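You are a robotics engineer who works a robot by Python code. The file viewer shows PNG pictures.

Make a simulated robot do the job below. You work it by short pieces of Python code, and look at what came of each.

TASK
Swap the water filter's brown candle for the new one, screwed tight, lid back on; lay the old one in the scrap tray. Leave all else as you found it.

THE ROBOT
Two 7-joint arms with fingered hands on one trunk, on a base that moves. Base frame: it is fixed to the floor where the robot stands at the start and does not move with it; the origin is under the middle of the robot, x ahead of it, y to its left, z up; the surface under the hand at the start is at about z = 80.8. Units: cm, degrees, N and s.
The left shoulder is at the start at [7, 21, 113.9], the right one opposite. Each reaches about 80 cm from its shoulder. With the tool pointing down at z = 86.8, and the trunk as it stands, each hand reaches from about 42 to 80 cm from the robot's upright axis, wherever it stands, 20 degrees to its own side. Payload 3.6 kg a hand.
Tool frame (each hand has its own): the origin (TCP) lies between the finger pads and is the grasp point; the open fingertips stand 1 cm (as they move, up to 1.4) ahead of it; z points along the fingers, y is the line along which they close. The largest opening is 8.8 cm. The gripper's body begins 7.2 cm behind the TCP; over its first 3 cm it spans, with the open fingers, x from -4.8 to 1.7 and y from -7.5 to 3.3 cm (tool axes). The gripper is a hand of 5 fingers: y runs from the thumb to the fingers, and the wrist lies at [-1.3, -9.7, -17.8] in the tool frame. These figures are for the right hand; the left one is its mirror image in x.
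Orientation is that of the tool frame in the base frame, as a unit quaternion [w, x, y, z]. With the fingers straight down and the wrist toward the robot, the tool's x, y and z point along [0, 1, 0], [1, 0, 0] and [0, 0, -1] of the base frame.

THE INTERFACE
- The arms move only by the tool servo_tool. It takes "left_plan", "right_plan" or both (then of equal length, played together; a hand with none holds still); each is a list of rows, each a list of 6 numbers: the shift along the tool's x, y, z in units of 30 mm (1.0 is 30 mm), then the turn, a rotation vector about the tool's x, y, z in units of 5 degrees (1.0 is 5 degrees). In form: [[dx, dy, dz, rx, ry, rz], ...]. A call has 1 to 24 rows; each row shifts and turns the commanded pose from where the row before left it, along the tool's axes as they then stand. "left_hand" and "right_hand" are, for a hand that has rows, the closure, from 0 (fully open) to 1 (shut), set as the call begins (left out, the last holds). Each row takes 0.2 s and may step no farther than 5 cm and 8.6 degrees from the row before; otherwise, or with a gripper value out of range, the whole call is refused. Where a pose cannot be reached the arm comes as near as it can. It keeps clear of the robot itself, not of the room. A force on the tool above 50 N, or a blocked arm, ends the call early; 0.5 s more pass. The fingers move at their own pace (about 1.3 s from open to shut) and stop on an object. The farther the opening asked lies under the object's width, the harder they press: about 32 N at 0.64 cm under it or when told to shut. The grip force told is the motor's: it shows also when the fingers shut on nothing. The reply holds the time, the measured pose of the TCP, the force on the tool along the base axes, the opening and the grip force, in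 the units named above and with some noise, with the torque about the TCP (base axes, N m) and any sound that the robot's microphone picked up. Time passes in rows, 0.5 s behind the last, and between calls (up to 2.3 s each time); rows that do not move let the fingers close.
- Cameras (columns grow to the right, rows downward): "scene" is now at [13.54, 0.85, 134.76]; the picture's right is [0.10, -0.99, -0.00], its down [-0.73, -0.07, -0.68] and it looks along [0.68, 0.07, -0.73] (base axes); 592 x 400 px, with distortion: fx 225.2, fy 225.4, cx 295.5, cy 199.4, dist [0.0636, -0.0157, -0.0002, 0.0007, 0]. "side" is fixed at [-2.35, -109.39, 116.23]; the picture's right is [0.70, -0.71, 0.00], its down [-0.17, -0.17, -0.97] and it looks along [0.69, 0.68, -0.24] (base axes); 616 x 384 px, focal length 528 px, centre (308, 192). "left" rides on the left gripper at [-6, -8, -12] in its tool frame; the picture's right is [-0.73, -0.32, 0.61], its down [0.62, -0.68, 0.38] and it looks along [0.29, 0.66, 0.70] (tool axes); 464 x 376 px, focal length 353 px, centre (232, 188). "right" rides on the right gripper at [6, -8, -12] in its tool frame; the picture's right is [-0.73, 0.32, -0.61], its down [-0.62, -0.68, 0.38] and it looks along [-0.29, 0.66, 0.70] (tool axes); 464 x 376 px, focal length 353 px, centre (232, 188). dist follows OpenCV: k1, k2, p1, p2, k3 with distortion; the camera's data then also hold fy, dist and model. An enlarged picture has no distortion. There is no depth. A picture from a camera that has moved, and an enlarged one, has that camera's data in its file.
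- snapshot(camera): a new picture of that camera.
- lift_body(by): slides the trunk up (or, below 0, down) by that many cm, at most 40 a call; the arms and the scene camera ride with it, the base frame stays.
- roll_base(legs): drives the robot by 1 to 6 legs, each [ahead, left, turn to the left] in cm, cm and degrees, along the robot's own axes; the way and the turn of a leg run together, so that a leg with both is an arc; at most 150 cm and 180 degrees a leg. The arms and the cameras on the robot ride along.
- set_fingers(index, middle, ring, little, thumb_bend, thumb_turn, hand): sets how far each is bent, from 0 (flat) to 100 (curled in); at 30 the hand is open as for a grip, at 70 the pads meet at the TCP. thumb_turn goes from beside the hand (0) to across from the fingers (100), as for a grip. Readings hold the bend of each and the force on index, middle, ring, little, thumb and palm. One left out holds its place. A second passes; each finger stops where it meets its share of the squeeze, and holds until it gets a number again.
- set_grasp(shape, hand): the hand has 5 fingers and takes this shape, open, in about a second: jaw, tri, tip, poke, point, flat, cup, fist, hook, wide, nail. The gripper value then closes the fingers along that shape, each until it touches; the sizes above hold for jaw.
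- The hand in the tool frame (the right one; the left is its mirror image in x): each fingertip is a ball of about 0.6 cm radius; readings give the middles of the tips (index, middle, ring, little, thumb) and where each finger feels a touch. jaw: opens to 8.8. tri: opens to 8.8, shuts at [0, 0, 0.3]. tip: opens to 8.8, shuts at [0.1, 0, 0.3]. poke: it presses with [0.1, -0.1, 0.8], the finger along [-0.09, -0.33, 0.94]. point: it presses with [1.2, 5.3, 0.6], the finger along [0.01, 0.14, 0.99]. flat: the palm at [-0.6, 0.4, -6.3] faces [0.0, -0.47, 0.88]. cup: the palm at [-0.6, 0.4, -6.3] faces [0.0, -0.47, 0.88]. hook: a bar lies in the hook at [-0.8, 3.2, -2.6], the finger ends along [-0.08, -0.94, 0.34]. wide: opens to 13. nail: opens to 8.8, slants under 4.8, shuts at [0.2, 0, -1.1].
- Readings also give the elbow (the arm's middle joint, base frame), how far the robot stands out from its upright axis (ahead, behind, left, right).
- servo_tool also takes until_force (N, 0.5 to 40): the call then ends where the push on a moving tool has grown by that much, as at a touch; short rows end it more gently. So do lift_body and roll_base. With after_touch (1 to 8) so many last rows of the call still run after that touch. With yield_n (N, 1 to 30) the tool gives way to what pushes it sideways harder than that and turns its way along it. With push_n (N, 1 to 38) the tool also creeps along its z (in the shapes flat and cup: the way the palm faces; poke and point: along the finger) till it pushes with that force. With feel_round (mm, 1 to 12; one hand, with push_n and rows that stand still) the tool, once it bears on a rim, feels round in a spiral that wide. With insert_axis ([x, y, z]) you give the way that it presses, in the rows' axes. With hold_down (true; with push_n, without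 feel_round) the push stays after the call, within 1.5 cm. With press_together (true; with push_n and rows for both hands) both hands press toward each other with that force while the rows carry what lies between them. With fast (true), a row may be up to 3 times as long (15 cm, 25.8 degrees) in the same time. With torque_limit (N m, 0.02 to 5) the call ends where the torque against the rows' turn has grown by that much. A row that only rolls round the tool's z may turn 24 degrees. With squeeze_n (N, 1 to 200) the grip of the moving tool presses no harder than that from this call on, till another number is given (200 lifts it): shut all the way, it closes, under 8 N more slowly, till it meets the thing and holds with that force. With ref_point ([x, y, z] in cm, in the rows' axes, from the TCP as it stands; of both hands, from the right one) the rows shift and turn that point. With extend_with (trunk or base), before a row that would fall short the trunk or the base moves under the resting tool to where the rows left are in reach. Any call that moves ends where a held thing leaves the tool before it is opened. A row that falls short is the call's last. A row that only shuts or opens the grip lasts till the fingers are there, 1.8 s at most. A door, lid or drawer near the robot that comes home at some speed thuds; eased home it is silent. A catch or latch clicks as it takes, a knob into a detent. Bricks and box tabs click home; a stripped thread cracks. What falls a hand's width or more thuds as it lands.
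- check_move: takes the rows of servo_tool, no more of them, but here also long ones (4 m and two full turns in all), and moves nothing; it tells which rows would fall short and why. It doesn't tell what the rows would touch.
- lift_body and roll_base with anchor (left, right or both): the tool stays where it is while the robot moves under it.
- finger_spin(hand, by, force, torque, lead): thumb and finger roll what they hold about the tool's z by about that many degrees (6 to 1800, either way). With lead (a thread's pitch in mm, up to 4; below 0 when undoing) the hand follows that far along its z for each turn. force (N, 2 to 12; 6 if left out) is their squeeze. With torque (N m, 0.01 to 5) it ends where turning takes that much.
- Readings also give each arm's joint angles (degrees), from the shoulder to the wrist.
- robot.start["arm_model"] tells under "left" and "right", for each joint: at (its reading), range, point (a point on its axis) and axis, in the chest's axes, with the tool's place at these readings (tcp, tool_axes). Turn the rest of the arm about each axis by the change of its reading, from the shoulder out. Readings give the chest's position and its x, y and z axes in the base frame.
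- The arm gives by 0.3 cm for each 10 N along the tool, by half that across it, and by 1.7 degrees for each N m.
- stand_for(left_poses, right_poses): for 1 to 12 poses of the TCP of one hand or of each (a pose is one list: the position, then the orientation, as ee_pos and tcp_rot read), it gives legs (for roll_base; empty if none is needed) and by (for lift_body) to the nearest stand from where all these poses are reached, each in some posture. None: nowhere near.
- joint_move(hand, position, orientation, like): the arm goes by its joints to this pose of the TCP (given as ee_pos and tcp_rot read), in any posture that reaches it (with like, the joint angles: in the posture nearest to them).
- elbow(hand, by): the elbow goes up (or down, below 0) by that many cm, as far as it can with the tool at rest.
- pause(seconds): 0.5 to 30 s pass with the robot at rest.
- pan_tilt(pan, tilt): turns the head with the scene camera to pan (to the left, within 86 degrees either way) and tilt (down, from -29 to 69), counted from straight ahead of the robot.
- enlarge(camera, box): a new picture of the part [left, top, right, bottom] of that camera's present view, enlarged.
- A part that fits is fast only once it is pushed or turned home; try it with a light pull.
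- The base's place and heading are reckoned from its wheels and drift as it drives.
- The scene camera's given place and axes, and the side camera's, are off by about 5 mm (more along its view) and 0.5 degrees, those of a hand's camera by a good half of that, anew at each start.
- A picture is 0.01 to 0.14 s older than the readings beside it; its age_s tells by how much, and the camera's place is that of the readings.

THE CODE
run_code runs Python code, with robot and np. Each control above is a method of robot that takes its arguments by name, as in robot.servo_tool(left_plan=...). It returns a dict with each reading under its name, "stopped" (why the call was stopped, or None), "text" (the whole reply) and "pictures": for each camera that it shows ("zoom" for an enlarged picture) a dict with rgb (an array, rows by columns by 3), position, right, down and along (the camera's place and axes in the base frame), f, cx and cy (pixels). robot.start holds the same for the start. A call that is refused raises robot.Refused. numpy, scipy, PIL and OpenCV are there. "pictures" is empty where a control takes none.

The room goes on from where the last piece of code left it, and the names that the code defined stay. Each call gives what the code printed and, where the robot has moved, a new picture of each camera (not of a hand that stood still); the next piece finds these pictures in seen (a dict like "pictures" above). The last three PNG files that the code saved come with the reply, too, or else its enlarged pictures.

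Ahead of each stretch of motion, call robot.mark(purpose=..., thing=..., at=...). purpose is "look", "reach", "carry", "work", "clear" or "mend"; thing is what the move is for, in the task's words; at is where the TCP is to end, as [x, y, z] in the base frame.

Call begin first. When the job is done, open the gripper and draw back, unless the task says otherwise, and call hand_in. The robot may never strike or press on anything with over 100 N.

Request:
begin()

```text
The code runs in /workdir/runs/start0.
time: 0.0
left_ee_pos: [48.14, 20.9, 109.5]
left_tcp_rot: [0.0, 0.707, 0.707, 0.0]
left_force: [-0.7, -0.6, -0.6]
left_moment: [-0.01, 0.0, -0.02]
left_grip_width: 8.78
left_grasp_force: 0.1
left_shape: jaw
left_bend: [30.0, 30.0, 30.0, 30.0, 30.0, 97.0]
left_finger forces: [0.0, 0.0, 0.0, 0.0, 0.1, 0.1]
left_fingertips: [[-0.49, 4.88, 0.25], [0.94, 4.95, 0.28], [2.27, 4.96, 0.02], [3.7, 4.79, -1.59], [-0.01, -4.91, 0.04]]
left_joint angles: [118.6, 60.5, -96.1, 122.2, 79.2, -80.9, 62.8]
left_elbow: [22.51, 46.26, 122.09]
right_ee_pos: [51.39, -18.74, 103.04]
right_tcp_rot: [-0.001, 0.707, 0.707, 0.0]
right_force: [-0.2, 0.2, -0.5]
right_moment: [0.0, -0.03, 0.02]
right_grip_width: 8.76
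right_grasp_force: 0.0
right_shape: jaw
right_bend: [30.0, 30.0, 30.0, 30.0, 30.0, 97.0]
right_finger forces: [0.1, 0.0, 0.0, 0.0, 0.0, 0.1]
right_fingertips: [[0.46, 4.95, 0.19], [-0.95, 4.91, 0.3], [-2.2, 4.99, 0.01], [-3.6, 4.82, -1.59], [-0.02, -5.05, 0.13]]
right_joint angles: [97.8, 55.8, -85.6, 119.5, -114.2, 80.9, -115.0]
right_elbow: [26.47, -44.83, 116.57]
trunk travel left (down, up): [-67.5, 26.5]
robot x, y, heading: [0.48, 0.01, 0.2]
stands out: [57.8, 26.7, 52.8, 51.2]
chest position: [0.29, 0.04, 113.86]
chest axes: [[1.0, 0.0, -0.0026], [0.0, 1.0, -0.0001], [0.0026, 0.0001, 1.0]]
head pan, tilt: [5.9, 46.7]
at 0 s; pictures: scene, right, left, side
```

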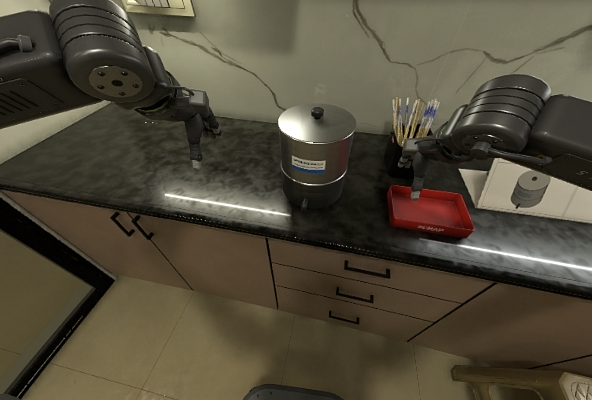

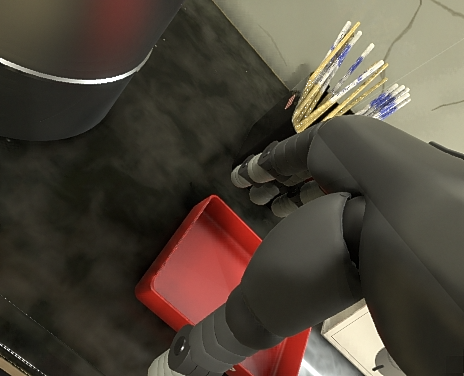

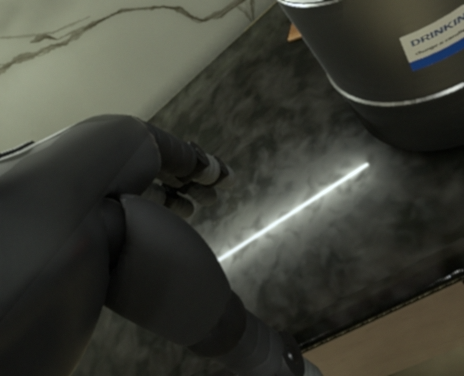

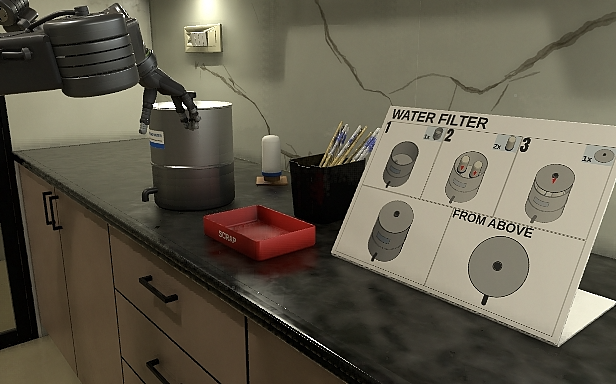

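```python
from PIL import Image
def save(p,name):
    Image.fromarray(np.asarray(p['rgb']).astype('uint8')).save(name)
r=robot.enlarge(camera='side',box=[320,90,616,350]); save(r['pictures']['zoom'],'a.png')
r=robot.enlarge(camera='side',box=[120,70,330,230]); save(r['pictures']['zoom'],'b.png')
r=robot.enlarge(camera='scene',box=[250,80,400,230]); save(r['pictures']['zoom'],'c.png')
print({k:v for k,v in r['pictures']['zoom'].items() if k!='rgb'})
print(robot.start.keys())
print(robot.start['arm_model'])
```

```text
{'position': array([ 13.54,   0.85, 134.76]), 'right': array([ 1.020e-01, -9.948e-01, -2.000e-04]), 'down': array([-0.7257, -0.0743, -0.684 ]), 'along': array([ 0.6804,  0.0699, -0.7295]), 'f': 608.3, 'cx': 218.0, 'cy': 316.5, 'age_s': 0.099}
dict_keys(['stopped', 'text', 'time', 'left_ee_pos', 'left_tcp_rot', 'left_force', 'left_moment', 'left_grip_width', 'left_grasp_force', 'left_shape', 'left_bend', 'left_finger forces', 'left_fingertips', 'left_joint angles', 'left_elbow', 'right_ee_pos', 'right_tcp_rot', 'right_force', 'right_moment', 'right_grip_width', 'right_grasp_force', 'right_shape', 'right_bend', 'right_finger forces', 'right_fingertips', 'right_joint angles', 'right_elbow', 'trunk travel left (down, up)', 'robot x, y, heading', 'stands out', 'chest position', 'chest axes', 'head pan, tilt', 'pictures', 'arm_model'])
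{'left': {'at': [118.56, 60.46, -96.05, 122.18, 79.16, -80.94, 62.83], 'range': [[-66.0, 170.0], [-23.0, 147.0], [-147.0, 147.0], [2.0, 144.0], [-164.0, 164.0], [-81.0, 81.0], [-172.0, 172.0]], 'point': [[6.7, 14.23, 0.03], [6.7, 21.02, 0.03], [10.68, 29.03, 2.21], [22.32, 46.28, 8.24], [28.88, 39.48, 10.7], [37.89, 22.09, 13.62], [41.22, 22.09, 9.24]], 'axis': [[0.0, -1.0, -0.0001], [-0.4804, -0.0001, 0.877], [-0.4324, -0.87, -0.2369], [0.3973, 0.052, -0.9162], [-0.4549, 0.8783, -0.1474], [-0.7081, -0.4571, -0.5382], [-0.605, -0.0004, 0.7962]], 'slides': [False, False, False, False, False, False, False], 'tcp': [47.65, 20.84, -4.13], 'tool_axes': [[-0.0006, 1.0, 0.0], [1.0, 0.0006, 0.004], [0.004, 0.0, -1.0]]}, 'right': {'at': [97.82, 55.83, -85.61, 119.49, -114.19, 80.93, -115.03], 'range': [[-66.0, 170.0], [-23.0, 147.0], [-147.0, 147.0], [2.0, 144.0], [-164.0, 164.0], [-81.0, 81.0], [-172.0, 172.0]], 'point': [[6.7, -14.25, 0.03], [6.7, -21.04, 0.03], [11.82, -28.65, 0.75], [26.11, -44.79, 2.97], [32.67, -37.75, 4.63], [41.15, -20.03, 7.15], [44.48, -20.03, 2.77]], 'axis': [[0.0, -1.0, -0.0001], [0.1387, 0.0001, -0.9903], [0.5562, -0.8274, 0.0778], [-0.201, -0.0431, 0.9786], [0.4282, 0.8947, 0.1273], [-0.7214, 0.4232, -0.5482], [0.6051, 0.0, -0.7962]], 'slides': [False, False, False, False, False, False, False], 'tcp': [50.91, -18.77, -10.59], 'tool_axes': [[0.0002, 1.0, 0.0001], [1.0, -0.0002, 0.0041], [0.0041, 0.0001, -1.0]]}}
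at 0 s; pictures: a.png, b.png, c.png
```

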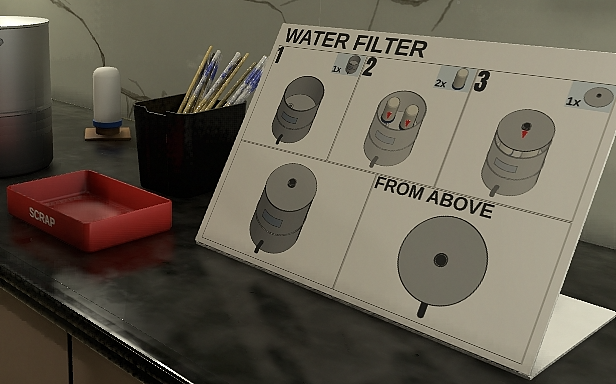

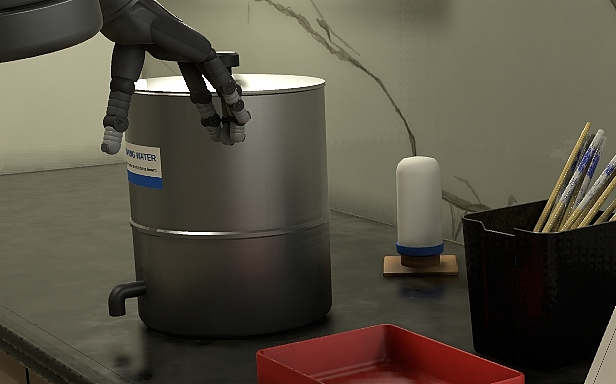

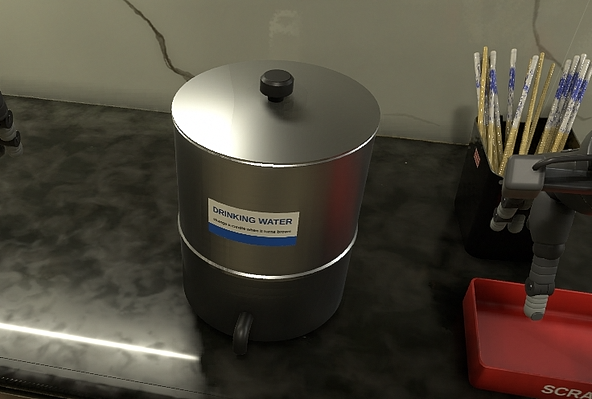

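```python
Z={}
def zoom(cam,box,name):
    r=robot.enlarge(camera=cam,box=box); p=r['pictures']['zoom']; save(p,name); Z[name]=p; return p
zoom('side',[380,120,520,220],'a.png')
zoom('side',[235,125,310,195],'b.png')
zoom('scene',[280,95,355,180],'c.png')
for k in Z: print(k,Z[k]['rgb'].shape,{a:v for a,v in Z[k].items() if a!='rgb'})
for k,p in robot.start['pictures'].items(): print(k,{a:v for a,v in p.items() if a!='rgb'})
```

```text
a.png (384, 616, 3) {'position': array([  -2.35, -109.39,  116.23]), 'right': array([ 0.7009, -0.7132,  0.    ]), 'down': array([-0.1738, -0.1708, -0.9699]), 'along': array([ 0.6917,  0.6798, -0.2437]), 'f': 2025.7, 'cx': -237.3, 'cy': 276.5, 'age_s': 0.11}
b.png (384, 616, 3) {'position': array([  -2.35, -109.39,  116.23]), 'right': array([ 0.7009, -0.7132,  0.    ]), 'down': array([-0.1738, -0.1708, -0.9699]), 'along': array([ 0.6917,  0.6798, -0.2437]), 'f': 2893.8, 'cx': 502.7, 'cy': 367.5, 'age_s': 0.11}
c.png (399, 592, 3) {'position': array([ 13.54,   0.85, 134.76]), 'right': array([ 1.020e-01, -9.948e-01, -2.000e-04]), 'down': array([-0.7257, -0.0743, -0.684 ]), 'along': array([ 0.6804,  0.0699, -0.7295]), 'f': 1073.9, 'cx': 191.7, 'cy': 491.0, 'age_s': 0.099}
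scene {'position': array([ 13.54,   0.85, 134.76]), 'right': array([ 1.020e-01, -9.948e-01, -2.000e-04]), 'down': array([-0.7257, -0.0743, -0.684 ]), 'along': array([ 0.6804,  0.0699, -0.7295]), 'f': 225.2, 'cx': 295.5, 'cy': 199.4, 'fy': 225.4, 'dist': array([ 0.0636, -0.0157, -0.0002,  0.0007,  0.    ]), 'model': 'radial', 'age_s': 0.099}
right {'position': array([ 43.25, -12.74, 115.03]), 'right': array([ 0.3244, -0.7249,  0.6076]), 'down': array([-0.6816, -0.6246, -0.3813]), 'along': array([ 0.6558, -0.2905, -0.6968]), 'f': 352.7, 'cx': 232.0, 'cy': 188.0, 'age_s': 0.117}
left {'position': array([ 40.  ,  14.82, 121.48]), 'right': array([-0.3221, -0.7261, -0.6074]), 'down': array([-0.6826,  0.6227, -0.3824]), 'along': array([ 0.6559,  0.2914, -0.6963]), 'f': 352.7, 'cx': 232.0, 'cy': 188.0, 'age_s': 0.087}
side {'position': array([  -2.35, -109.39,  116.23]), 'right': array([ 0.7009, -0.7132,  0.    ]), 'down': array([-0.1738, -0.1708, -0.9699]), 'along': array([ 0.6917,  0.6798, -0.2437]), 'f': 527.5, 'cx': 308.0, 'cy': 192.0, 'age_s': 0.11}
at 0 s; pictures: a.png, b.png, c.png
```

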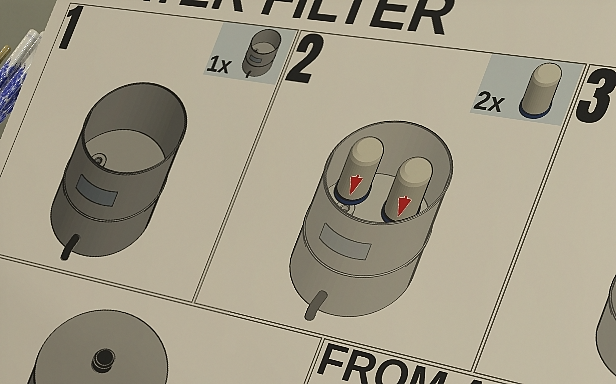

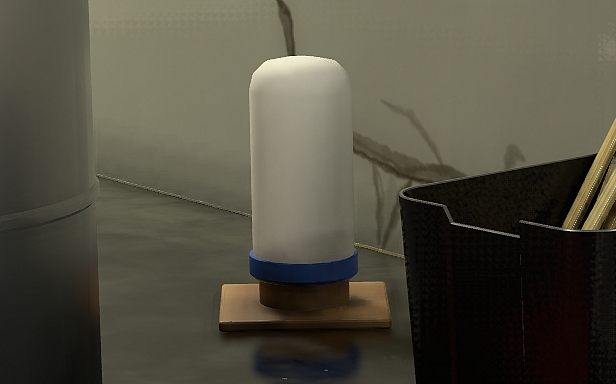

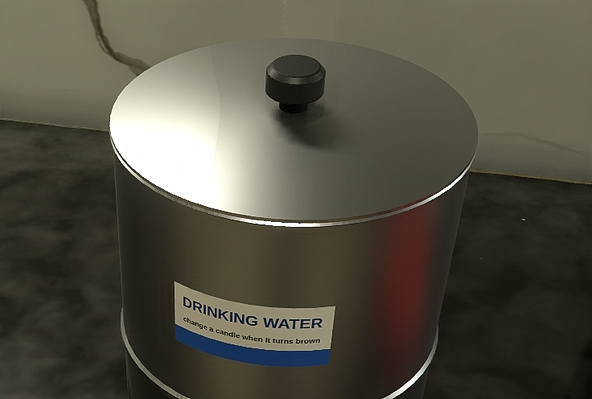

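```python
import cv2
from scipy.spatial.transform import Rotation as Rot
from scipy.optimize import least_squares
def ray(p,u,v):
    if 'dist' in p and p.get('dist') is not None:
        K=np.array([[p['f'],0,p['cx']],[0,p.get('fy',p['f']),p['cy']],[0,0,1]])
        x,y=cv2.undistortPoints(np.array([[[u,v]]],float),K,np.array(p['dist']))[0,0]
    else:
        x=(u-p['cx'])/p['f']; y=(v-p['cy'])/p['f']
    d=np.array(p['along'])+x*np.array(p['right'])+y*np.array(p['down'])
    return np.array(p['position'],float),d/np.linalg.norm(d)
def onz(p,u,v,z):
    o,d=ray(p,u,v); return o+d*(z-o[2])/d[2]
def proj(p,P):
    P=np.atleast_2d(np.array(P,float))-p['position']
    x=P@p['right'];y=P@p['down'];z=P@p['along']
    x=x/z;y=y/z
    if 'dist' in p:
        k1,k2,p1,p2,k3=p['dist']; r2=x*x+y*y; s=1+k1*r2+k2*r2*r2+k3*r2**3
        x,y=x*s+2*p1*x*y+p2*(r2+2*x*x), y*s+p1*(r2+2*y*y)+2*p2*x*y
    return np.c_[p['cx']+p['f']*x,p['cy']+p.get('fy',p['f'])*y]
def tri(*obs):
    A=np.zeros((3,3));b=np.zeros(3);R=[]
    for p,u,v in obs:
        o,d=ray(p,u,v);M=np.eye(3)-np.outer(d,d);A+=M;b+=M@o;R.append((o,M))
    X=np.linalg.solve(A,b)
    return X,[round(float(np.linalg.norm(M@(X-o))),2) for o,M in R]
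S1=Z['c.png']; NC=Z['b.png']
D1=zoom('side',[135,85,245,155],'a.png')
D2=zoom('side',[130,150,250,225],'b.png')
D3=zoom('side',[195,190,325,270],'c.png')
```

```text
at 0 s; pictures: a.png, b.png, c.png
```

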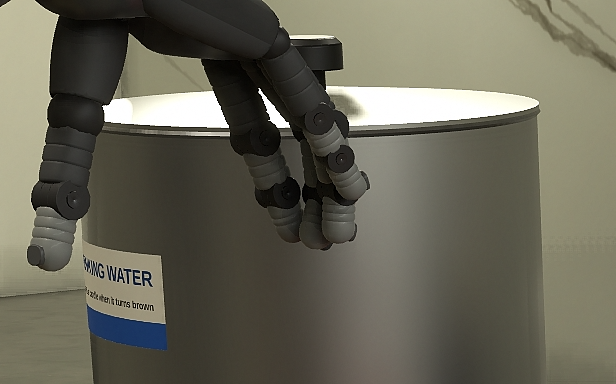

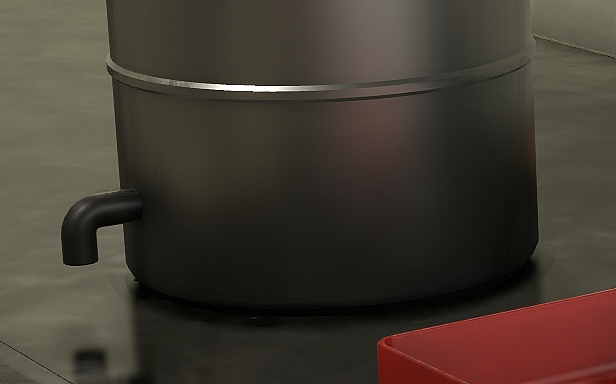

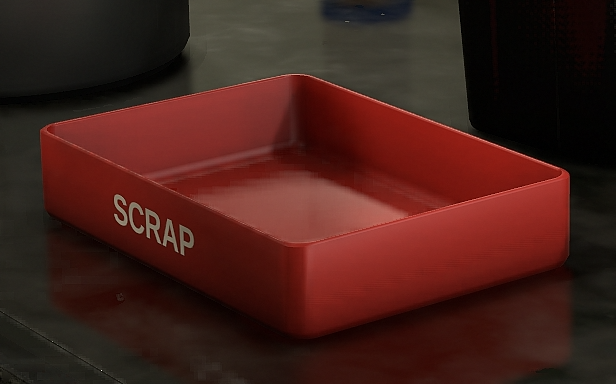

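```python
S2=zoom('scene',[375,170,485,250],'a.png')
S3=zoom('scene',[270,140,360,225],'b.png')
print('knob top',tri((S1,295,66),(D1,306,38)))
print('label TR',tri((S1,336,306),(D1,161,257)))
print('label BR',tri((S1,331,366),(D1,167,350)))
# lid rim circle fit
pts=[(S1,[(110,125),(126,90),(170,61),(230,44),(290,39),(380,52),(440,80),(478,135),(466,171),(420,203),(360,220),(290,223),(220,211),(160,187),(122,157)]),
     (D1,[(540,106),(520,114),(450,123),(380,127),(200,127),(120,123),(500,95),(420,88)])]
def fitcirc(pts,x0):
    th=np.linspace(0,2*np.pi,1440)
    def res(x):
        C=np.c_[x[0]+x[3]*np.cos(th),x[1]+x[3]*np.sin(th),np.full_like(th,x[2])]
        out=[]
        for p,l in pts:
            q=proj(p,C)
            for uv in l: out.append(np.min(np.linalg.norm(q-uv,axis=1))/p['f']*100)
        return out
    s=least_squares(res,x0,diff_step=1e-3); return s.x,np.round(s.fun,2)
print(fitcirc(pts,[62,0,103,10]))
print('pot base front',onz(D2,310,308,80.8), onz(D2,126,265,80.8),onz(D2,538,250,80.8))
print('holder',[onz(NC,*uv,80.8).round(1) for uv in [(219,331),(391,327)]],[onz(NC,*uv,81.4).round(1) for uv in [(219,322),(391,319),(222,284),(385,282)]])
```

```text
knob top (array([ 69.44354962,   1.03984316, 108.60312873]), [0.08, 0.08])
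label TR (array([ 59.87420052,  -2.04314057, 100.22572879]), [0.05, 0.05])
label BR (array([59.74323845, -2.16863173, 96.31499918]), [0.12, 0.12])
(array([ 69.21347445,   0.90842667, 105.54349869,  10.06665329]), array([0.09, 0.03, 0.07, 0.04, 0.08, 0.09, 0.04, 0.13, 0.01, 0.07, 0.13,
       0.08, 0.09, 0.14, 0.02, 0.1 , 0.06, 0.05, 0.06, 0.14, 0.16, 0.12,
       0.2 ]))
pot base front [65.3451592  -2.88950724 80.8       ] [63.24924074 10.34279611 80.8       ] [79.5430947 -2.0503528 80.8      ]
holder [array([93.3,  5.7, 80.8]), array([ 1.004e+02, -1.000e-01,  8.080e+01])] [array([93. ,  5.3, 81.4]), array([99.9, -0.6, 81.4]), array([99.2, 12.3, 81.4]), array([105.9,   6.2,  81.4])]
at 0 s; pictures: a.png, b.png
```

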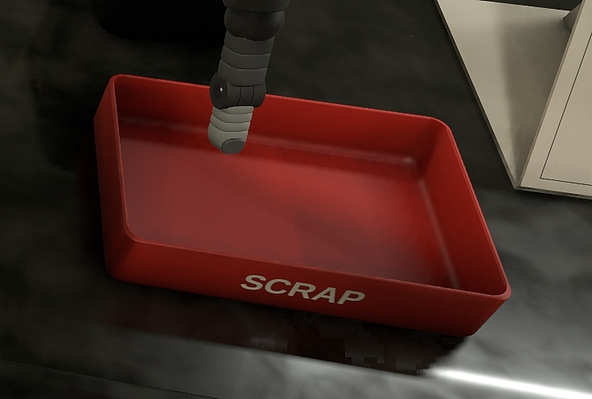

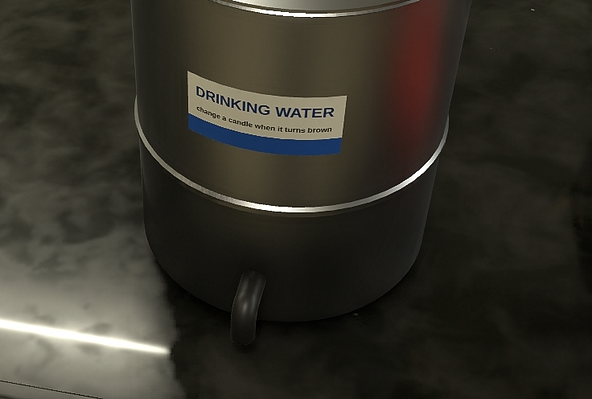

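```python
for a,b in [((116,76),(298,75)),((445,121),(567,172)),((509,296),(297,246)),((127,241),(42,128))]:
    print(tri((S2,*a),(D3,*b)))
print('tray bottom near right',tri((S2,470,335),(D3,303,338)))
print('tap tip',tri((S3,243,340),(D2,80,262)))
# mid ring
print(fitcirc([(S3,[(136,130),(150,158),(200,191),(280,210),(360,202),(420,172),(446,135)]),(D2,[(108,62),(150,78),(250,88),(350,87),(450,78),(520,60)])],[69,1,92,10]))
L0=robot.start['pictures']['left']
L1=zoom('left',[250,0,350,81],'a.png')
for z in (80.8,81.3,81.8): print(z,[onz(NC,*uv,z).round(1) for uv in [(219,322),(391,319),(222,284),(385,282)]])
W=zoom('scene',[0,60,300,262],'b.png')
W2=zoom('scene',[340,60,592,230],'c.png')
```

```text
(array([ 68.90256537, -24.00386489,  85.36352248]), [0.08, 0.08])
(array([ 66.77637243, -43.1543232 ,  85.4613382 ]), [0.1, 0.1])
(array([ 53.76714781, -41.77479443,  85.23971309]), [0.13, 0.13])
(array([ 55.80161758, -22.36524423,  85.13388595]), [0.29, 0.29])
tray bottom near right (array([ 53.88363255, -41.76024024,  81.51295928]), [0.22, 0.22])
tap tip (array([56.60385823,  2.79842547, 83.49774725]), [0.23, 0.23])
(array([69.39099167,  1.14626792, 92.23775185, 10.28096018]), array([0.15, 0.17, 0.05, 0.02, 0.03, 0.01, 0.04, 0.21, 0.13, 0.07, 0.03,
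       0.05, 0.07]))
80.8 [array([94.7,  7.3, 80.8]), array([101.6,   1.2,  80.8]), array([100.9,  14.4,  80.8]), array([107.8,   8.2,  80.8])]
81.3 [array([93.3,  5.7, 81.3]), array([100.2,  -0.3,  81.3]), array([99.5, 12.7, 81.3]), array([106.2,   6.6,  81.3])]
81.8 [array([92. ,  4. , 81.8]), array([98.7, -1.9, 81.8]), array([98. , 10.9, 81.8]), array([104.7,   4.9,  81.8])]
at 0 s; pictures: a.png, b.png, c.png
```

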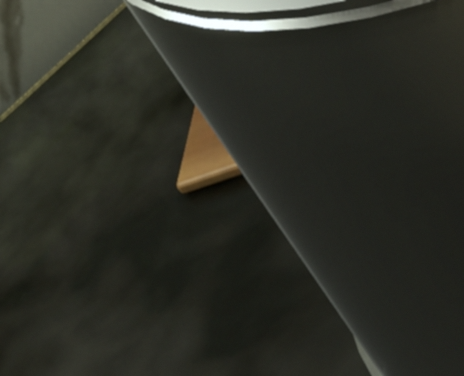

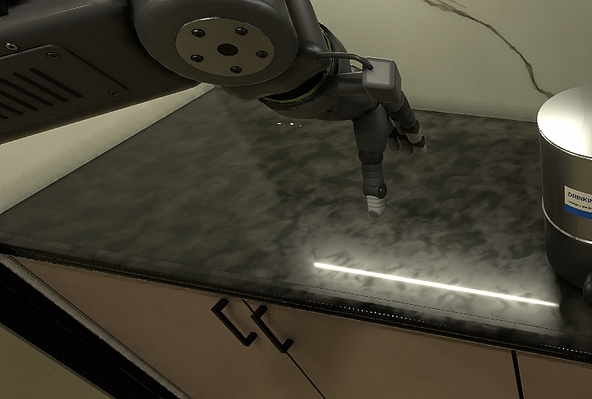

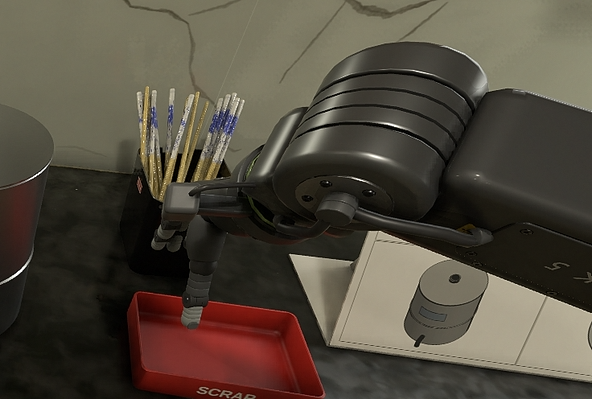

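```python
print(tri((L1,178,185),(NC,219,322)), tri((L1,178,185),(NC,222,284)))
for z in (81.3,81.8): print(onz(L1,178,185,z),onz(L1,242,169,z),onz(L1,195,107,z))
print('wall',[onz(W,*uv,81).round(1) for uv in [(440,112),(530,121),(222,84)]],[onz(W2,*uv,81).round(1) for uv in [(50,165),(128,172)]], [onz(L1,*uv,81).round(1) for uv in [(0,120),(125,5)]])
sc=robot.start['pictures']['scene']
print('edge',[onz(sc,*uv,81).round(1) for uv in [(0,185),(150,213),(300,238),(450,268),(590,293)]])
# candle dims for x guess
for xy in [(99,5.5),(97.5,4)]:
    o=NC['position']; 
    def at(u,v):
        o,d=ray(NC,u,v); n=np.array([xy[0]-o[0],xy[1]-o[1],0]); n/=np.linalg.norm(n)
        t=(np.array([xy[0],xy[1],0])-o)@n/(d@n); return (o+t*d).round(2)
    print([at(*uv) for uv in [(300,58),(249,100),(352,100),(252,255),(249,256),(358,256),(249,272),(358,272),(260,298),(349,298)]])
```

```text
(array([96.81253114,  9.40612564, 80.53503512]), [0.51, 0.51]) (array([96.33152807,  9.30029467, 81.96845512]), [0.41, 0.41])
[96.58794949  9.34662954 81.3       ] [94.48799713  7.3915909  81.3       ] [99.56356508  6.83224744 81.3       ]
[95.88376894  9.41474018 81.8       ] [93.80994838  7.48403004 81.8       ] [98.82235596  6.93164705 81.8       ]
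wall [array([114.4,  43.7,  81. ]), array([112.3,  21. ,  81. ]), array([123.6, 106.6,  81. ])] [array([107.9, -16.1,  81. ]), array([106.9, -30.4,  81. ])] [array([110. ,  12.5,  81. ]), array([109.2,   5.5,  81. ])]
edge [array([ 60.2, 103. ,  81. ]), array([53.6, 49.4, 81. ]), array([49. ,  3.2, 81. ]), array([ 44.3, -34.6,  81. ]), array([ 41.7, -62.8,  81. ])]
[array([99.11,  5.4 , 94.75]), array([97.06,  7.21, 92.54]), array([101.16,   3.6 ,  92.48]), array([97.04,  7.23, 84.12]), array([96.92,  7.33, 84.07]), array([101.32,   3.45,  83.98]), array([96.91,  7.34, 83.19]), array([101.31,   3.46,  83.1 ]), array([97.33,  6.97, 81.74]), array([100.93,   3.79,  81.67])]
[array([97.71,  3.81, 95.05]), array([95.68,  5.6 , 92.86]), array([99.73,  2.04, 92.8 ]), array([95.67,  5.61, 84.57]), array([95.55,  5.72, 84.52]), array([99.89,  1.9 , 84.43]), array([95.54,  5.73, 83.65]), array([99.88,  1.9 , 83.56]), array([95.95,  5.36, 82.22]), array([99.51,  2.23, 82.14])]
at 0 s; pictures: none, as the robot has not moved
```

```python
B=zoom('scene',[200,270,400,400],'a.png')
def Rdown(yaw):  # tool down, tool y heading = yaw (deg)
    c,s=np.cos(np.radians(yaw)),np.sin(np.radians(yaw))
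    return np.array([[-s,c,0],[c,s,0],[0,0,-1.]]).T
def quat(R):
    q=Rot.from_matrix(R).as_quat(); return [float(q[3]),float(q[0]),float(q[1]),float(q[2])]
def mat(q): return Rot.from_quat([q[1],q[2],q[3],q[0]]).as_matrix()
def pose(p,R): return [float(x) for x in p]+quat(R)
for yaw in (0,20,40):
    print(yaw,robot.stand_for(right_poses=[pose([97,3.5,93],Rdown(yaw))])['text'])
    print(-yaw,robot.stand_for(left_poses=[pose([97,3.5,93],Rdown(-yaw))])['text'])
for z in (20,30,40): print(z,[onz(sc,*uv,z).round(1) for uv in [(245,398),(262,385),(295,387),(330,392),(345,399)]])
```

```text
0 legs: [[22.5, 15.0, 0.0], [0.0, 0.0, 30.0]]
by: 0.0
0 legs: [[22.5, 7.5, 0.0], [0.0, 0.0, -60.0]]
by: 0.0
20 legs: [[22.5, 15.0, 0.0], [0.0, 0.0, 30.0]]
by: 0.0
-20 legs: [[22.5, 7.5, 0.0], [0.0, 0.0, -60.0]]
by: 0.0
40 legs: [[22.5, 7.5, 0.0], [0.0, 0.0, 60.0]]
by: 0.0
-40 legs: [[22.5, 7.5, 0.0], [0.0, 0.0, -60.0]]
by: 0.0
20 [array([17.3, 20.3, 20. ]), array([21.5, 14.7, 20. ]), array([22.2,  2. , 20. ]), array([ 22.2, -11.4,  20. ]), array([ 20.9, -16.9,  20. ])]
30 [array([17. , 18.6, 30. ]), array([20.8, 13.5, 30. ]), array([21.4,  1.9, 30. ]), array([ 21.4, -10.3,  30. ]), array([ 20.2, -15.4,  30. ])]
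40 [array([16.6, 16.9, 40. ]), array([20.1, 12.3, 40. ]), array([20.7,  1.8, 40. ]), array([20.7, -9.3, 40. ]), array([ 19.6, -13.8,  40. ])]
at 0 s; pictures: scene, side, a.png
```

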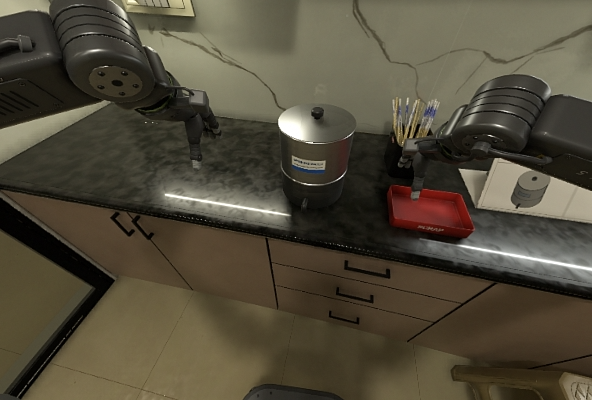

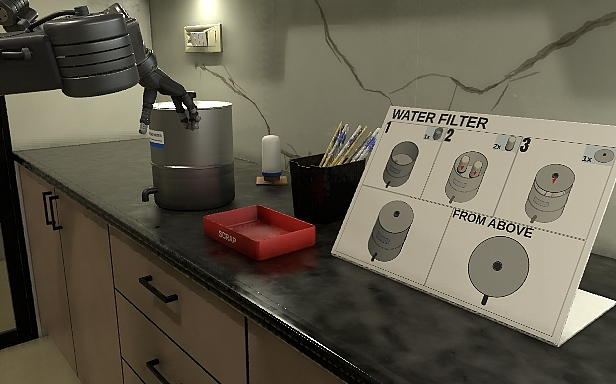

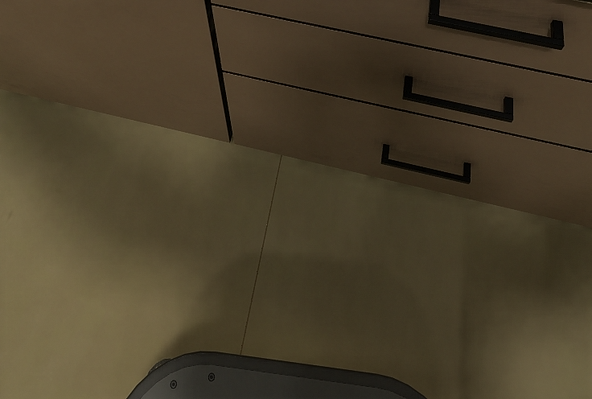

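```python
AM=robot.start['arm_model']
def rotm(a,t):
    a=np.array(a,float);a/=np.linalg.norm(a);K=np.array([[0,-a[2],a[1]],[a[2],0,-a[0]],[-a[1],a[0],0]])
    return np.eye(3)+np.sin(t)*K+(1-np.cos(t))*K@K
def fk(h,q):
    m=AM[h];R=np.eye(3);t=np.zeros(3);P=[];A=[]
    for i in range(7):
        p=np.array(m['point'][i]);a=np.array(m['axis'][i])
        P.append(R@p+t);A.append(R@a)
        Ri=rotm(a,np.radians(q[i]-m['at'][i]))
        t=R@(p-Ri@p)+t;R=R@Ri
    return R@np.array(m['tcp'])+t,R@np.array(m['tool_axes']).T,np.array(P),np.array(A)
def ik(h,p,R,q0,iters=60,margin=2):
    m=AM[h];lo=np.array(m['range'])[:,0]+margin;hi=np.array(m['range'])[:,1]-margin
    q=np.clip(np.array(q0,float),lo,hi)
    for k in range(iters):
        pp,RR,P,A=fk(h,q)
        e=np.r_[p-pp,20*Rot.from_matrix(R@RR.T).as_rotvec()]
        if np.linalg.norm(e)<0.03: break
        J=np.r_[np.cross(A,pp-P).T,20*A.T]
        free=np.ones(7,bool)
        for _ in range(3):
            Jf=J*free
            dq=np.degrees(Jf.T@np.linalg.solve(Jf@Jf.T+0.5*np.eye(6),e))
            bad=((q<=lo)&(dq<0))|((q>=hi)&(dq>0))
            if not (bad&free).any(): break
            free&=~bad
        s=min(1,15/max(1e-9,np.abs(dq).max()));q=np.clip(q+s*dq,lo,hi)
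    return q,np.linalg.norm(e)
def tochest(st,p,R):
    x,y,hd,dz=st;Rz=rotm([0,0,1],np.radians(hd));return Rz.T@(np.array(p,float)-[x,y,113.86+dz]),Rz.T@R
def fromchest(st,P):
    x,y,hd,dz=st;Rz=rotm([0,0,1],np.radians(hd));return P@Rz.T+[x,y,113.86+dz]
def yawrange(h,st,p,q0=None):
    q0=AM[h]['at'] if q0 is None else q0
    out=[]
    qs,e=ik(h,*tochest(st,p,Rdown(st[2])),q0,150)
    if e>0.1: return None
    for sg in (-1,1):
        q=qs;y=st[2]
        while abs(y)<200:
            q2,e=ik(h,*tochest(st,p,Rdown(y+sg*10)),q)
            if e>0.1: break
            q=q2;y+=sg*10
        out.append(y)
    return out
for dz in (0,10,18,25):
    for bx in (10,16,22):
        st=(bx,0,0,dz); print(st,[yawrange('right',st,[69.3,y,102]) for y in (-4,6)],yawrange('left',st,[69.3,1,107.5]))
print('cab',[onz(sc,*uv,10).round(1) for uv in [(277,308),(410,343),(192,290)]])
print('stool',[onz(sc,452,370,z).round(1) for z in (30,45,60)])
```

```text
(10, 0, 0, 0) [[-60, 40], [-40, 50]] [-100, 50]
(16, 0, 0, 0) [[-70, 50], [-50, 60]] [-110, 60]
(22, 0, 0, 0) [[-80, 60], [-50, 60]] [-130, 70]
(10, 0, 0, 10) [[-70, 40], [-50, 50]] [-110, 60]
(16, 0, 0, 10) [[-80, 50], [-50, 60]] [-130, 70]
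(22, 0, 0, 10) [[-90, 60], [-60, 70]] [-140, 80]
(10, 0, 0, 18) [[-70, 40], [-50, 50]] [-110, 60]
(16, 0, 0, 18) [[-80, 50], [-50, 60]] [-130, 70]
(22, 0, 0, 18) [[-100, 60], [-60, 70]] [-150, 90]
(10, 0, 0, 25) [[-70, 40], [-40, 50]] [-110, 70]
(16, 0, 0, 25) [[-80, 50], [-50, 60]] [-130, 80]
(22, 0, 0, 25) [[-100, 70], [-50, 70]] [-160, 90]
cab [array([52.2, 14.5, 10. ]), array([ 44.2, -49.5,  10. ]), array([57. , 61.9, 10. ])]
stool [array([ 32.7, -54.2,  30. ]), array([ 29.9, -46.3,  45. ]), array([ 27.2, -38.4,  60. ])]
at 0 s; pictures: none, as the robot has not moved
```

```python
q=list(AM['right']['at']);q[3]=2;P=fk('right',q)[2];print('max reach',np.linalg.norm(P[5]-P[1]))
for st in [(22,3,12,13),(22,5,15,12),(21,5,20,15),(21,8,15,12),(22,10,10,12),(23,10,5,10),(22,12,15,15),(20,8,25,15)]:
    res=[]
    for yaw in (0,10,20,30):
        q,e=ik('right',*tochest(st,[97,3.5,93],Rdown(yaw)),AM['right']['at'],200)
        res.append((round(e,1),round(q[3])))
    print(st,res,[yawrange('right',st,[69.3,y,102.5]) for y in (-4,6)],yawrange('left',st,[69.3,1,107.5]))
sd=robot.start['pictures']['side']
print('card FL bottom',tri((W2,331,346),(sd,331,254)),'card TL',onz(sd,390,106,103),onz(sd,390,106,105),'FR',onz(sd,558,346,81.3))
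print('card back-left',onz(W2,289,255,81.3))
print('cup',onz(W2,127,270,81.3),onz(W2,185,277,81.3),onz(D3,470,128,81.3))
print('brush top',tri((W2,148,88),(sd,340,125)))
print('handle',tri((sc,345,268),(sd,142,283)),tri((sc,389,277),(sd,167,301)))
```

```text
max reach 59.892009758104464
(22, 3, 12, 13) [(np.float64(0.0), 25), (np.float64(0.0), 27), (np.float64(0.0), 25), (np.float64(1.6), 35)] [[-88, 62], [-88, 72]] [-128, 42]
(22, 5, 15, 12) [(np.float64(0.0), 44), (np.float64(0.0), 44), (np.float64(0.0), 42), (np.float64(0.6), 43)] [[-75, 55], [-85, 65]] [-125, 35]
(21, 5, 20, 15) [(np.float64(0.0), 43), (np.float64(0.0), 44), (np.float64(0.0), 42), (np.float64(0.7), 43)] [[-40, 60], [-90, 70]] [-120, 20]
(21, 8, 15, 12) [(np.float64(0.0), 42), (np.float64(0.0), 42), (np.float64(0.0), 40), (np.float64(2.0), 44)] [[-55, 55], [-85, 65]] [-125, 25]
(22, 10, 10, 12) [(np.float64(0.0), 39), (np.float64(0.0), 39), (np.float64(0.0), 36), (np.float64(2.9), 44)] [[-80, 50], [-90, 60]] [-130, 30]
(23, 10, 5, 10) [(np.float64(0.0), 36), (np.float64(0.0), 36), (np.float64(0.0), 33), (np.float64(3.1), 43)] [[-95, 55], [-95, 65]] [-135, 35]
(22, 12, 15, 15) [(np.float64(0.0), 48), (np.float64(0.0), 47), (np.float64(0.0), 44), (np.float64(1.9), 48)] [[-25, 45], [-95, 65]] None
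(20, 8, 25, 15) [(np.float64(0.0), 52), (np.float64(0.0), 51), (np.float64(0.0), 49), (np.float64(0.8), 50)] [[-5, 115], [-65, 65]] None
card FL bottom (array([ 65.04464179, -48.96335465,  81.79248224]), [0.08, 0.08]) card TL [125.81422094 -17.12629564 103.        ] [106.43943319 -31.07394558 105.        ] FR [ 62.16823019 -90.03555716  81.3       ]
card back-left [ 84.3288175  -50.88235424  81.3       ]
cup [ 78.16940199 -25.32258356  81.3       ] [ 77.43240277 -33.61354062  81.3       ] [ 78.12998097 -25.85696481  81.3       ]
brush top (array([ 94.60347565, -25.18817137, 101.15548786]), [0.38, 0.38])
handle (array([ 47.19084554, -10.91105085,  69.91013397]), [0.13, 0.13]) (array([ 45.66408223, -23.41183365,  70.42340497]), [0.22, 0.22])
at 0 s; pictures: none, as the robot has not moved
```

```python
robot.mark(purpose='reach',thing='water filter lid',at=[69.3,1,107.5])
r=robot.lift_body(by=14); print(r['text'])
```

```text
time: 2.3
left_ee_pos: [48.3, 20.77, 123.55]
left_tcp_rot: [0.0, 0.707, 0.707, 0.0]
left_force: [-0.8, -0.4, 0.4]
left_moment: [0.01, -0.02, 0.02]
left_grip_width: 8.78
left_grasp_force: 0.1
left_shape: jaw
left_bend: [30.0, 30.0, 30.0, 30.0, 30.0, 97.0]
left_finger forces: [0.0, 0.0, 0.0, 0.0, 0.0, 0.0]
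left_fingertips: [[-0.49, 4.88, 0.25], [0.94, 4.95, 0.28], [2.27, 4.96, 0.02], [3.7, 4.79, -1.59], [-0.01, -4.91, 0.04]]
left_joint angles: [118.7, 60.4, -95.8, 122.0, 79.5, -81.2, 62.7]
left_elbow: [22.73, 46.3, 135.84]
right_ee_pos: [51.38, -18.78, 116.97]
right_tcp_rot: [-0.001, 0.707, 0.707, 0.0]
right_force: [0.2, -0.1, 0.1]
right_moment: [0.0, -0.02, 0.03]
right_grip_width: 8.76
right_grasp_force: 0.0
right_shape: jaw
right_bend: [30.0, 30.0, 30.0, 30.0, 30.0, 97.0]
right_finger forces: [0.0, 0.0, 0.1, 0.0, 0.0, 0.0]
right_fingertips: [[0.46, 4.95, 0.19], [-0.95, 4.91, 0.3], [-2.2, 4.99, 0.01], [-3.6, 4.82, -1.59], [-0.02, -5.05, 0.13]]
right_joint angles: [98.0, 55.8, -85.5, 119.5, -113.9, 81.1, -115.1]
right_elbow: [26.52, -44.67, 130.55]
trunk travel left (down, up): [-81.5, 12.5]
robot x, y, heading: [0.48, 0.01, 0.2]
stands out: [57.8, 26.7, 52.8, 51.2]
chest position: [0.38, 0.05, 127.56]
chest axes: [[1.0, 0.0, -0.0027], [0.0, 1.0, -0.0001], [0.0027, 0.0001, 1.0]]
head pan, tilt: [5.9, 46.7]
at 2 s; pictures: scene, right, left, side
```

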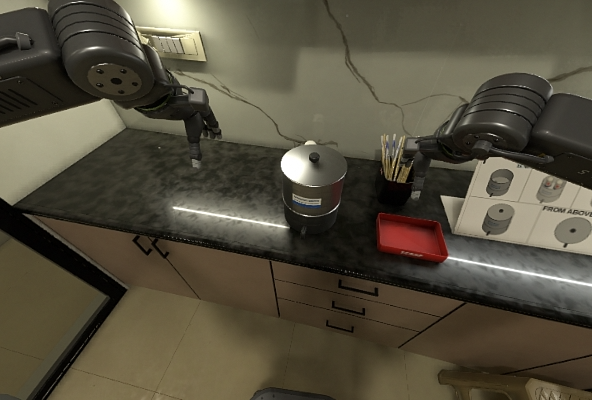

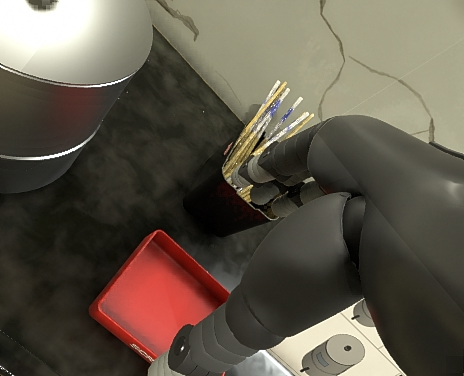

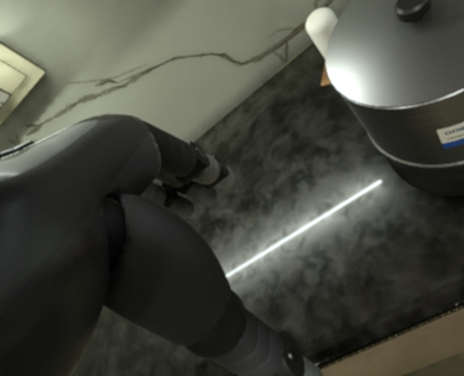

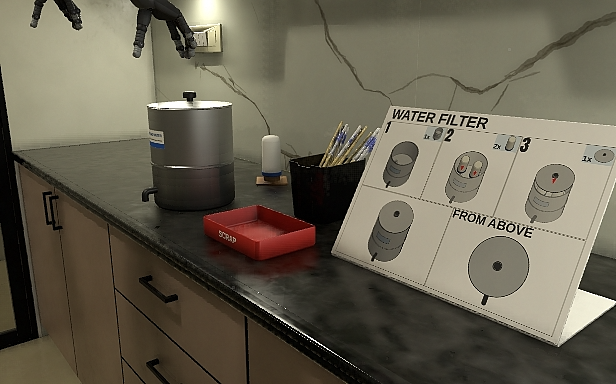

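```python
K1=zoom('side',[140,80,240,142],'a.png')
L2=zoom('left',[290,0,440,121],'b.png')
S4=zoom('scene',[275,132,355,186],'c.png')
print(robot.stand_for(right_poses=[pose([97,3.5,93],Rdown(10))])['text'])
```

```text
legs: [[22.5, 15.0, 0.0], [0.0, 0.0, 30.0]]
by: -10.0
at 2 s; pictures: scene, side, a.png, b.png, c.png
```

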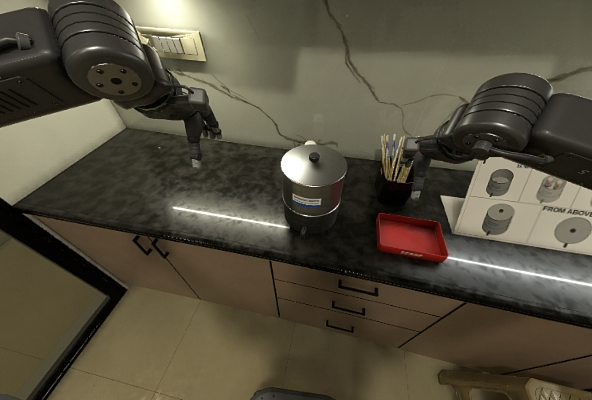

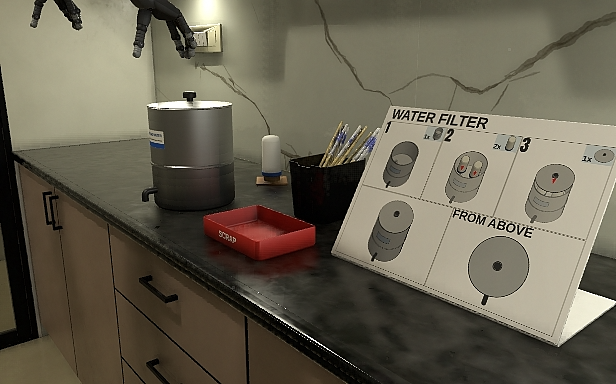

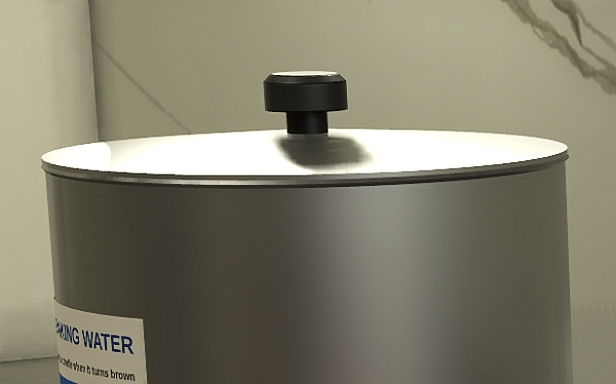

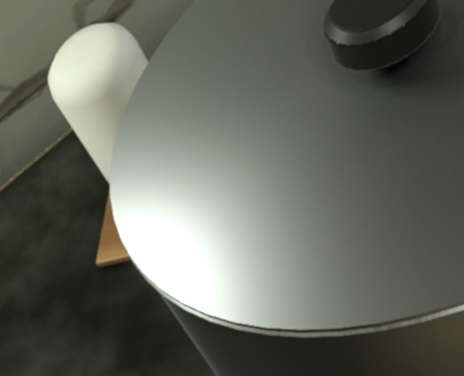

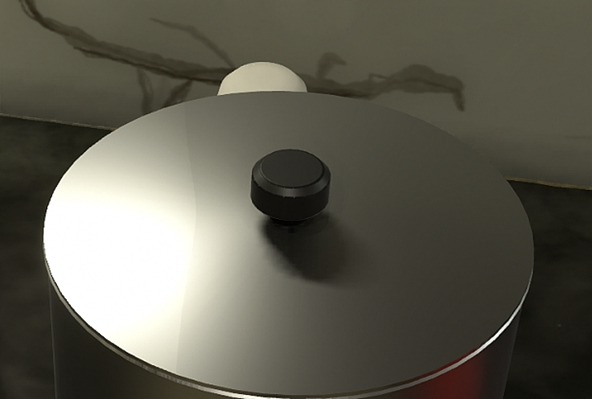

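```python
print('knob top',tri((S4,291,168),(K1,305,74)),tri((S4,291,168),(K1,305,74),(S1,295,66)))
def atxy(p,u,v,xy):
    o,d=ray(p,u,v); n=np.array([xy[0]-o[0],xy[1]-o[1],0]); n/=np.linalg.norm(n)
    t=(np.array([xy[0],xy[1],0])-o)@n/(d@n); return (o+t*d).round(2)
print([atxy(K1,*uv,(69.3,1)) for uv in [(264,82),(347,82),(264,107),(347,107),(287,130),(328,130),(41,158),(568,148),(568,157)]])
print('candle dome centre',tri((S4,262,100),(NC,300,102),(L2,97,72)), tri((NC,300,102),(L2,97,72)))
print('holder corner',tri((L2,97,262),(L1,178,185),(NC,222,284)))
for st in [(23,9,12,14),(23,10,15,14),(23,10,15,10),(23,12,15,10)]:
    res=[]
    for yaw in (0,10,20,30):
        q,e=ik('right',*tochest(st,[97.5,3.8,93],Rdown(yaw)),AM['right']['at'],200)
        res.append((round(e,1),round(q[3])))
    print(st,res,[yawrange('right',st,[69.3,y,102.5]) for y in (-4,6)],yawrange('left',st,[69.3,1,107.5]))
```

```text
knob top (array([ 69.36914389,   0.97392822, 108.65725687]), [0.05, 0.05]) (array([ 69.37868328,   1.01248362, 108.61836445]), [0.03, 0.09, 0.08])
[array([ 68.07,   1.8 , 108.41]), array([7.0720e+01, 8.0000e-02, 1.0837e+02]), array([ 68.03,   1.83, 107.46]), array([ 70.68,   0.11, 107.41]), array([ 68.72,   1.38, 106.56]), array([ 70.03,   0.53, 106.53]), array([ 60.92,   6.44, 105.65]), array([ 77.83,  -4.54, 105.67]), array([ 77.82,  -4.53, 105.32])]
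candle dome centre (array([97.04210005,  3.08561457, 92.93520833]), [0.41, 0.05, 0.36]) (array([96.90719778,  3.09811211, 92.77417684]), [0.15, 0.15])
holder corner (array([96.26261431,  9.31442463, 81.92947523]), [0.15, 0.33, 0.48])
(23, 9, 12, 14) [(np.float64(0.0), 42), (np.float64(0.0), 42), (np.float64(0.0), 39), (np.float64(2.1), 44)] [[-78, 52], [-98, 72]] [-128, 22]
(23, 10, 15, 14) [(np.float64(0.0), 50), (np.float64(0.0), 50), (np.float64(0.0), 47), (np.float64(1.5), 48)] [[-25, 55], [-95, 65]] [-125, 15]
(23, 10, 15, 10) [(np.float64(0.0), 56), (np.float64(0.0), 55), (np.float64(0.0), 53), (np.float64(0.5), 53)] [[-25, 45], [-85, 65]] [-125, 15]
(23, 12, 15, 10) [(np.float64(0.0), 57), (np.float64(0.0), 57), (np.float64(0.0), 55), (np.float64(1.4), 54)] [[-15, 45], [-85, 65]] None
at 2 s; pictures: none, as the robot has not moved
```

```python
robot.mark(purpose='reach',thing='water filter lid',at=[69.3,1,107.5])
r=robot.roll_base(legs=[[23.2,5.8,10.8]]); print(r['text'])
robot.mark(purpose='look',thing='water filter',at=[69.3,1,107.5])
r=robot.pan_tilt(pan=-18,tilt=50); print(r['stopped'])
```

```text
time: 5.1
left_ee_pos: [65.78, 37.84, 123.52]
left_tcp_rot: [-0.001, 0.633, 0.774, 0.0]
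left_force: [0.1, -0.1, 0.3]
left_moment: [0.01, 0.01, 0.02]
left_grip_width: 8.78
left_grasp_force: 0.1
left_shape: jaw
left_bend: [30.0, 30.0, 30.0, 30.0, 30.0, 97.0]
left_finger forces: [0.1, 0.0, 0.0, 0.0, 0.0, 0.0]
left_fingertips: [[-0.49, 4.88, 0.25], [0.94, 4.95, 0.28], [2.27, 4.96, 0.02], [3.7, 4.79, -1.59], [-0.01, -4.91, 0.04]]
left_joint angles: [118.7, 60.4, -95.7, 122.0, 79.6, -81.3, 62.7]
left_elbow: [36.03, 58.06, 135.94]
right_ee_pos: [76.63, -0.34, 117.17]
right_tcp_rot: [-0.001, 0.634, 0.773, -0.001]
right_force: [0.5, 0.2, 0.1]
right_moment: [0.03, -0.05, 0.05]
right_grip_width: 8.76
right_grasp_force: 0.2
right_shape: jaw
right_bend: [30.0, 30.0, 30.0, 30.0, 30.0, 97.0]
right_finger forces: [0.0, 0.0, 0.0, 0.0, 0.1, 0.1]
right_fingertips: [[0.46, 4.95, 0.19], [-0.95, 4.91, 0.3], [-2.2, 4.99, 0.01], [-3.6, 4.82, -1.59], [-0.02, -5.05, 0.13]]
right_joint angles: [98.1, 55.8, -85.4, 119.4, -113.8, 81.2, -115.2]
right_elbow: [57.06, -30.44, 130.9]
trunk travel left (down, up): [-81.2, 12.8]
robot x, y, heading: [22.69, 7.93, 11.5]
stands out: [57.8, 26.7, 52.8, 51.2]
chest position: [22.89, 8.04, 127.6]
chest axes: [[0.9804, 0.197, -0.0019], [-0.197, 0.9804, 0.0001], [0.0019, 0.0003, 1.0]]
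head pan, tilt: [5.9, 46.7]
None
at 6 s; pictures: scene, right, left, side
```

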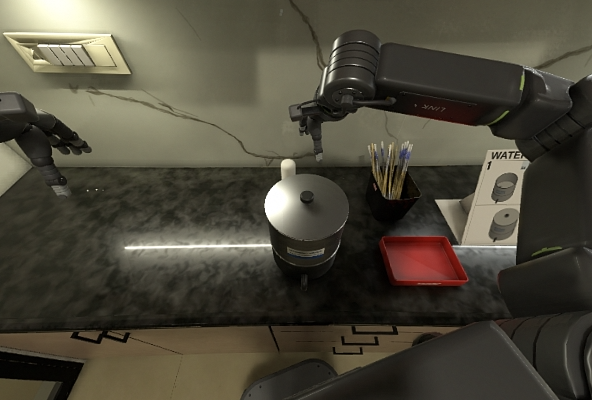

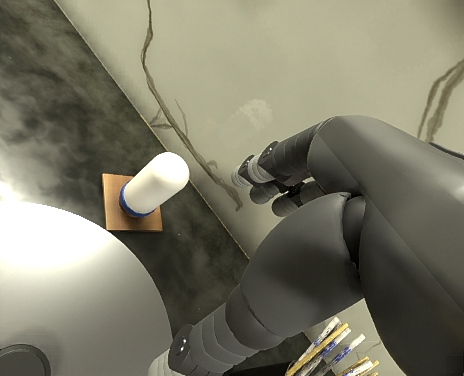

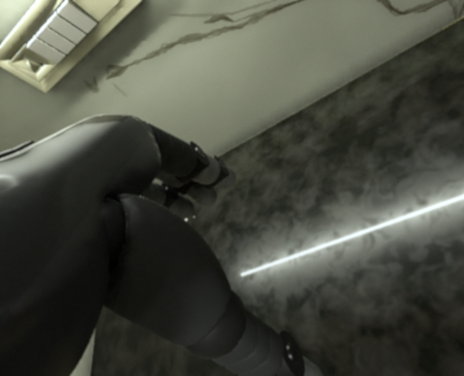

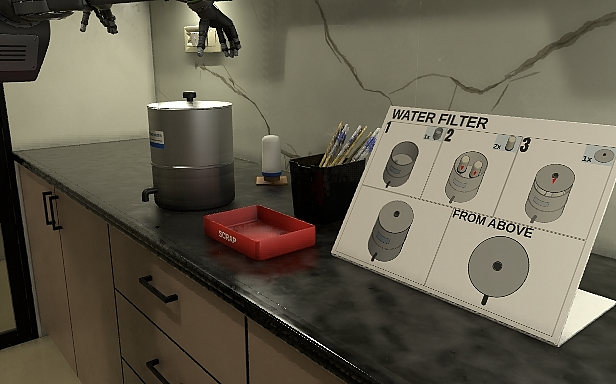

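```python
R0=seen['right']; SC0=seen['scene']; SD0=seen['side']; rd=r
S5=zoom('scene',[245,135,375,255],'a.png')
R1=zoom('right',[90,140,210,240],'b.png')
D5=zoom('side',[170,0,260,60],'c.png')
def tips(r,h):
    return np.array(r[h+'_ee_pos'])+np.array(r[h+'_fingertips'])@mat(r[h+'_tcp_rot']).T
print(tips(r,'right')); print(proj(S5,tips(r,'right'))); print(proj(D5,tips(r,'right')))
print(proj(S5,[[69.38,1.0,108.6],[96.9,3.1,92.8]]), proj(R1,[[96.9,3.1,92.8]]),proj(R0,[[69.38,1.0,108.6]]))
```

```text
[[ 81.56973224   1.15304353 116.86619796]
 [ 81.81000907  -0.23688608 116.75591328]
 [ 82.1372757   -1.44607258 117.04533436]
 [ 82.25296691  -2.85151504 118.64541156]
 [ 71.86404541  -1.30172679 116.95420889]]
[[269.90838901  -6.49845642]
 [288.65285842  -8.40679599]
 [304.81132166 -15.65891424]
 [325.60884125 -37.79928844]
 [329.19775922  78.4890357 ]]
[[395.15965911 363.88490311]
 [421.8692355  366.69229389]
 [447.43717097 358.96728332]
 [471.07351294 316.02719866]
 [224.05831192 360.30543719]]
[[293.06090662 197.96201302]
 [227.97237795 104.86259682]] [[309.43668173 139.52366053]] [[ 17.05566552 389.44584735]]
at 6 s; pictures: a.png, b.png, c.png
```

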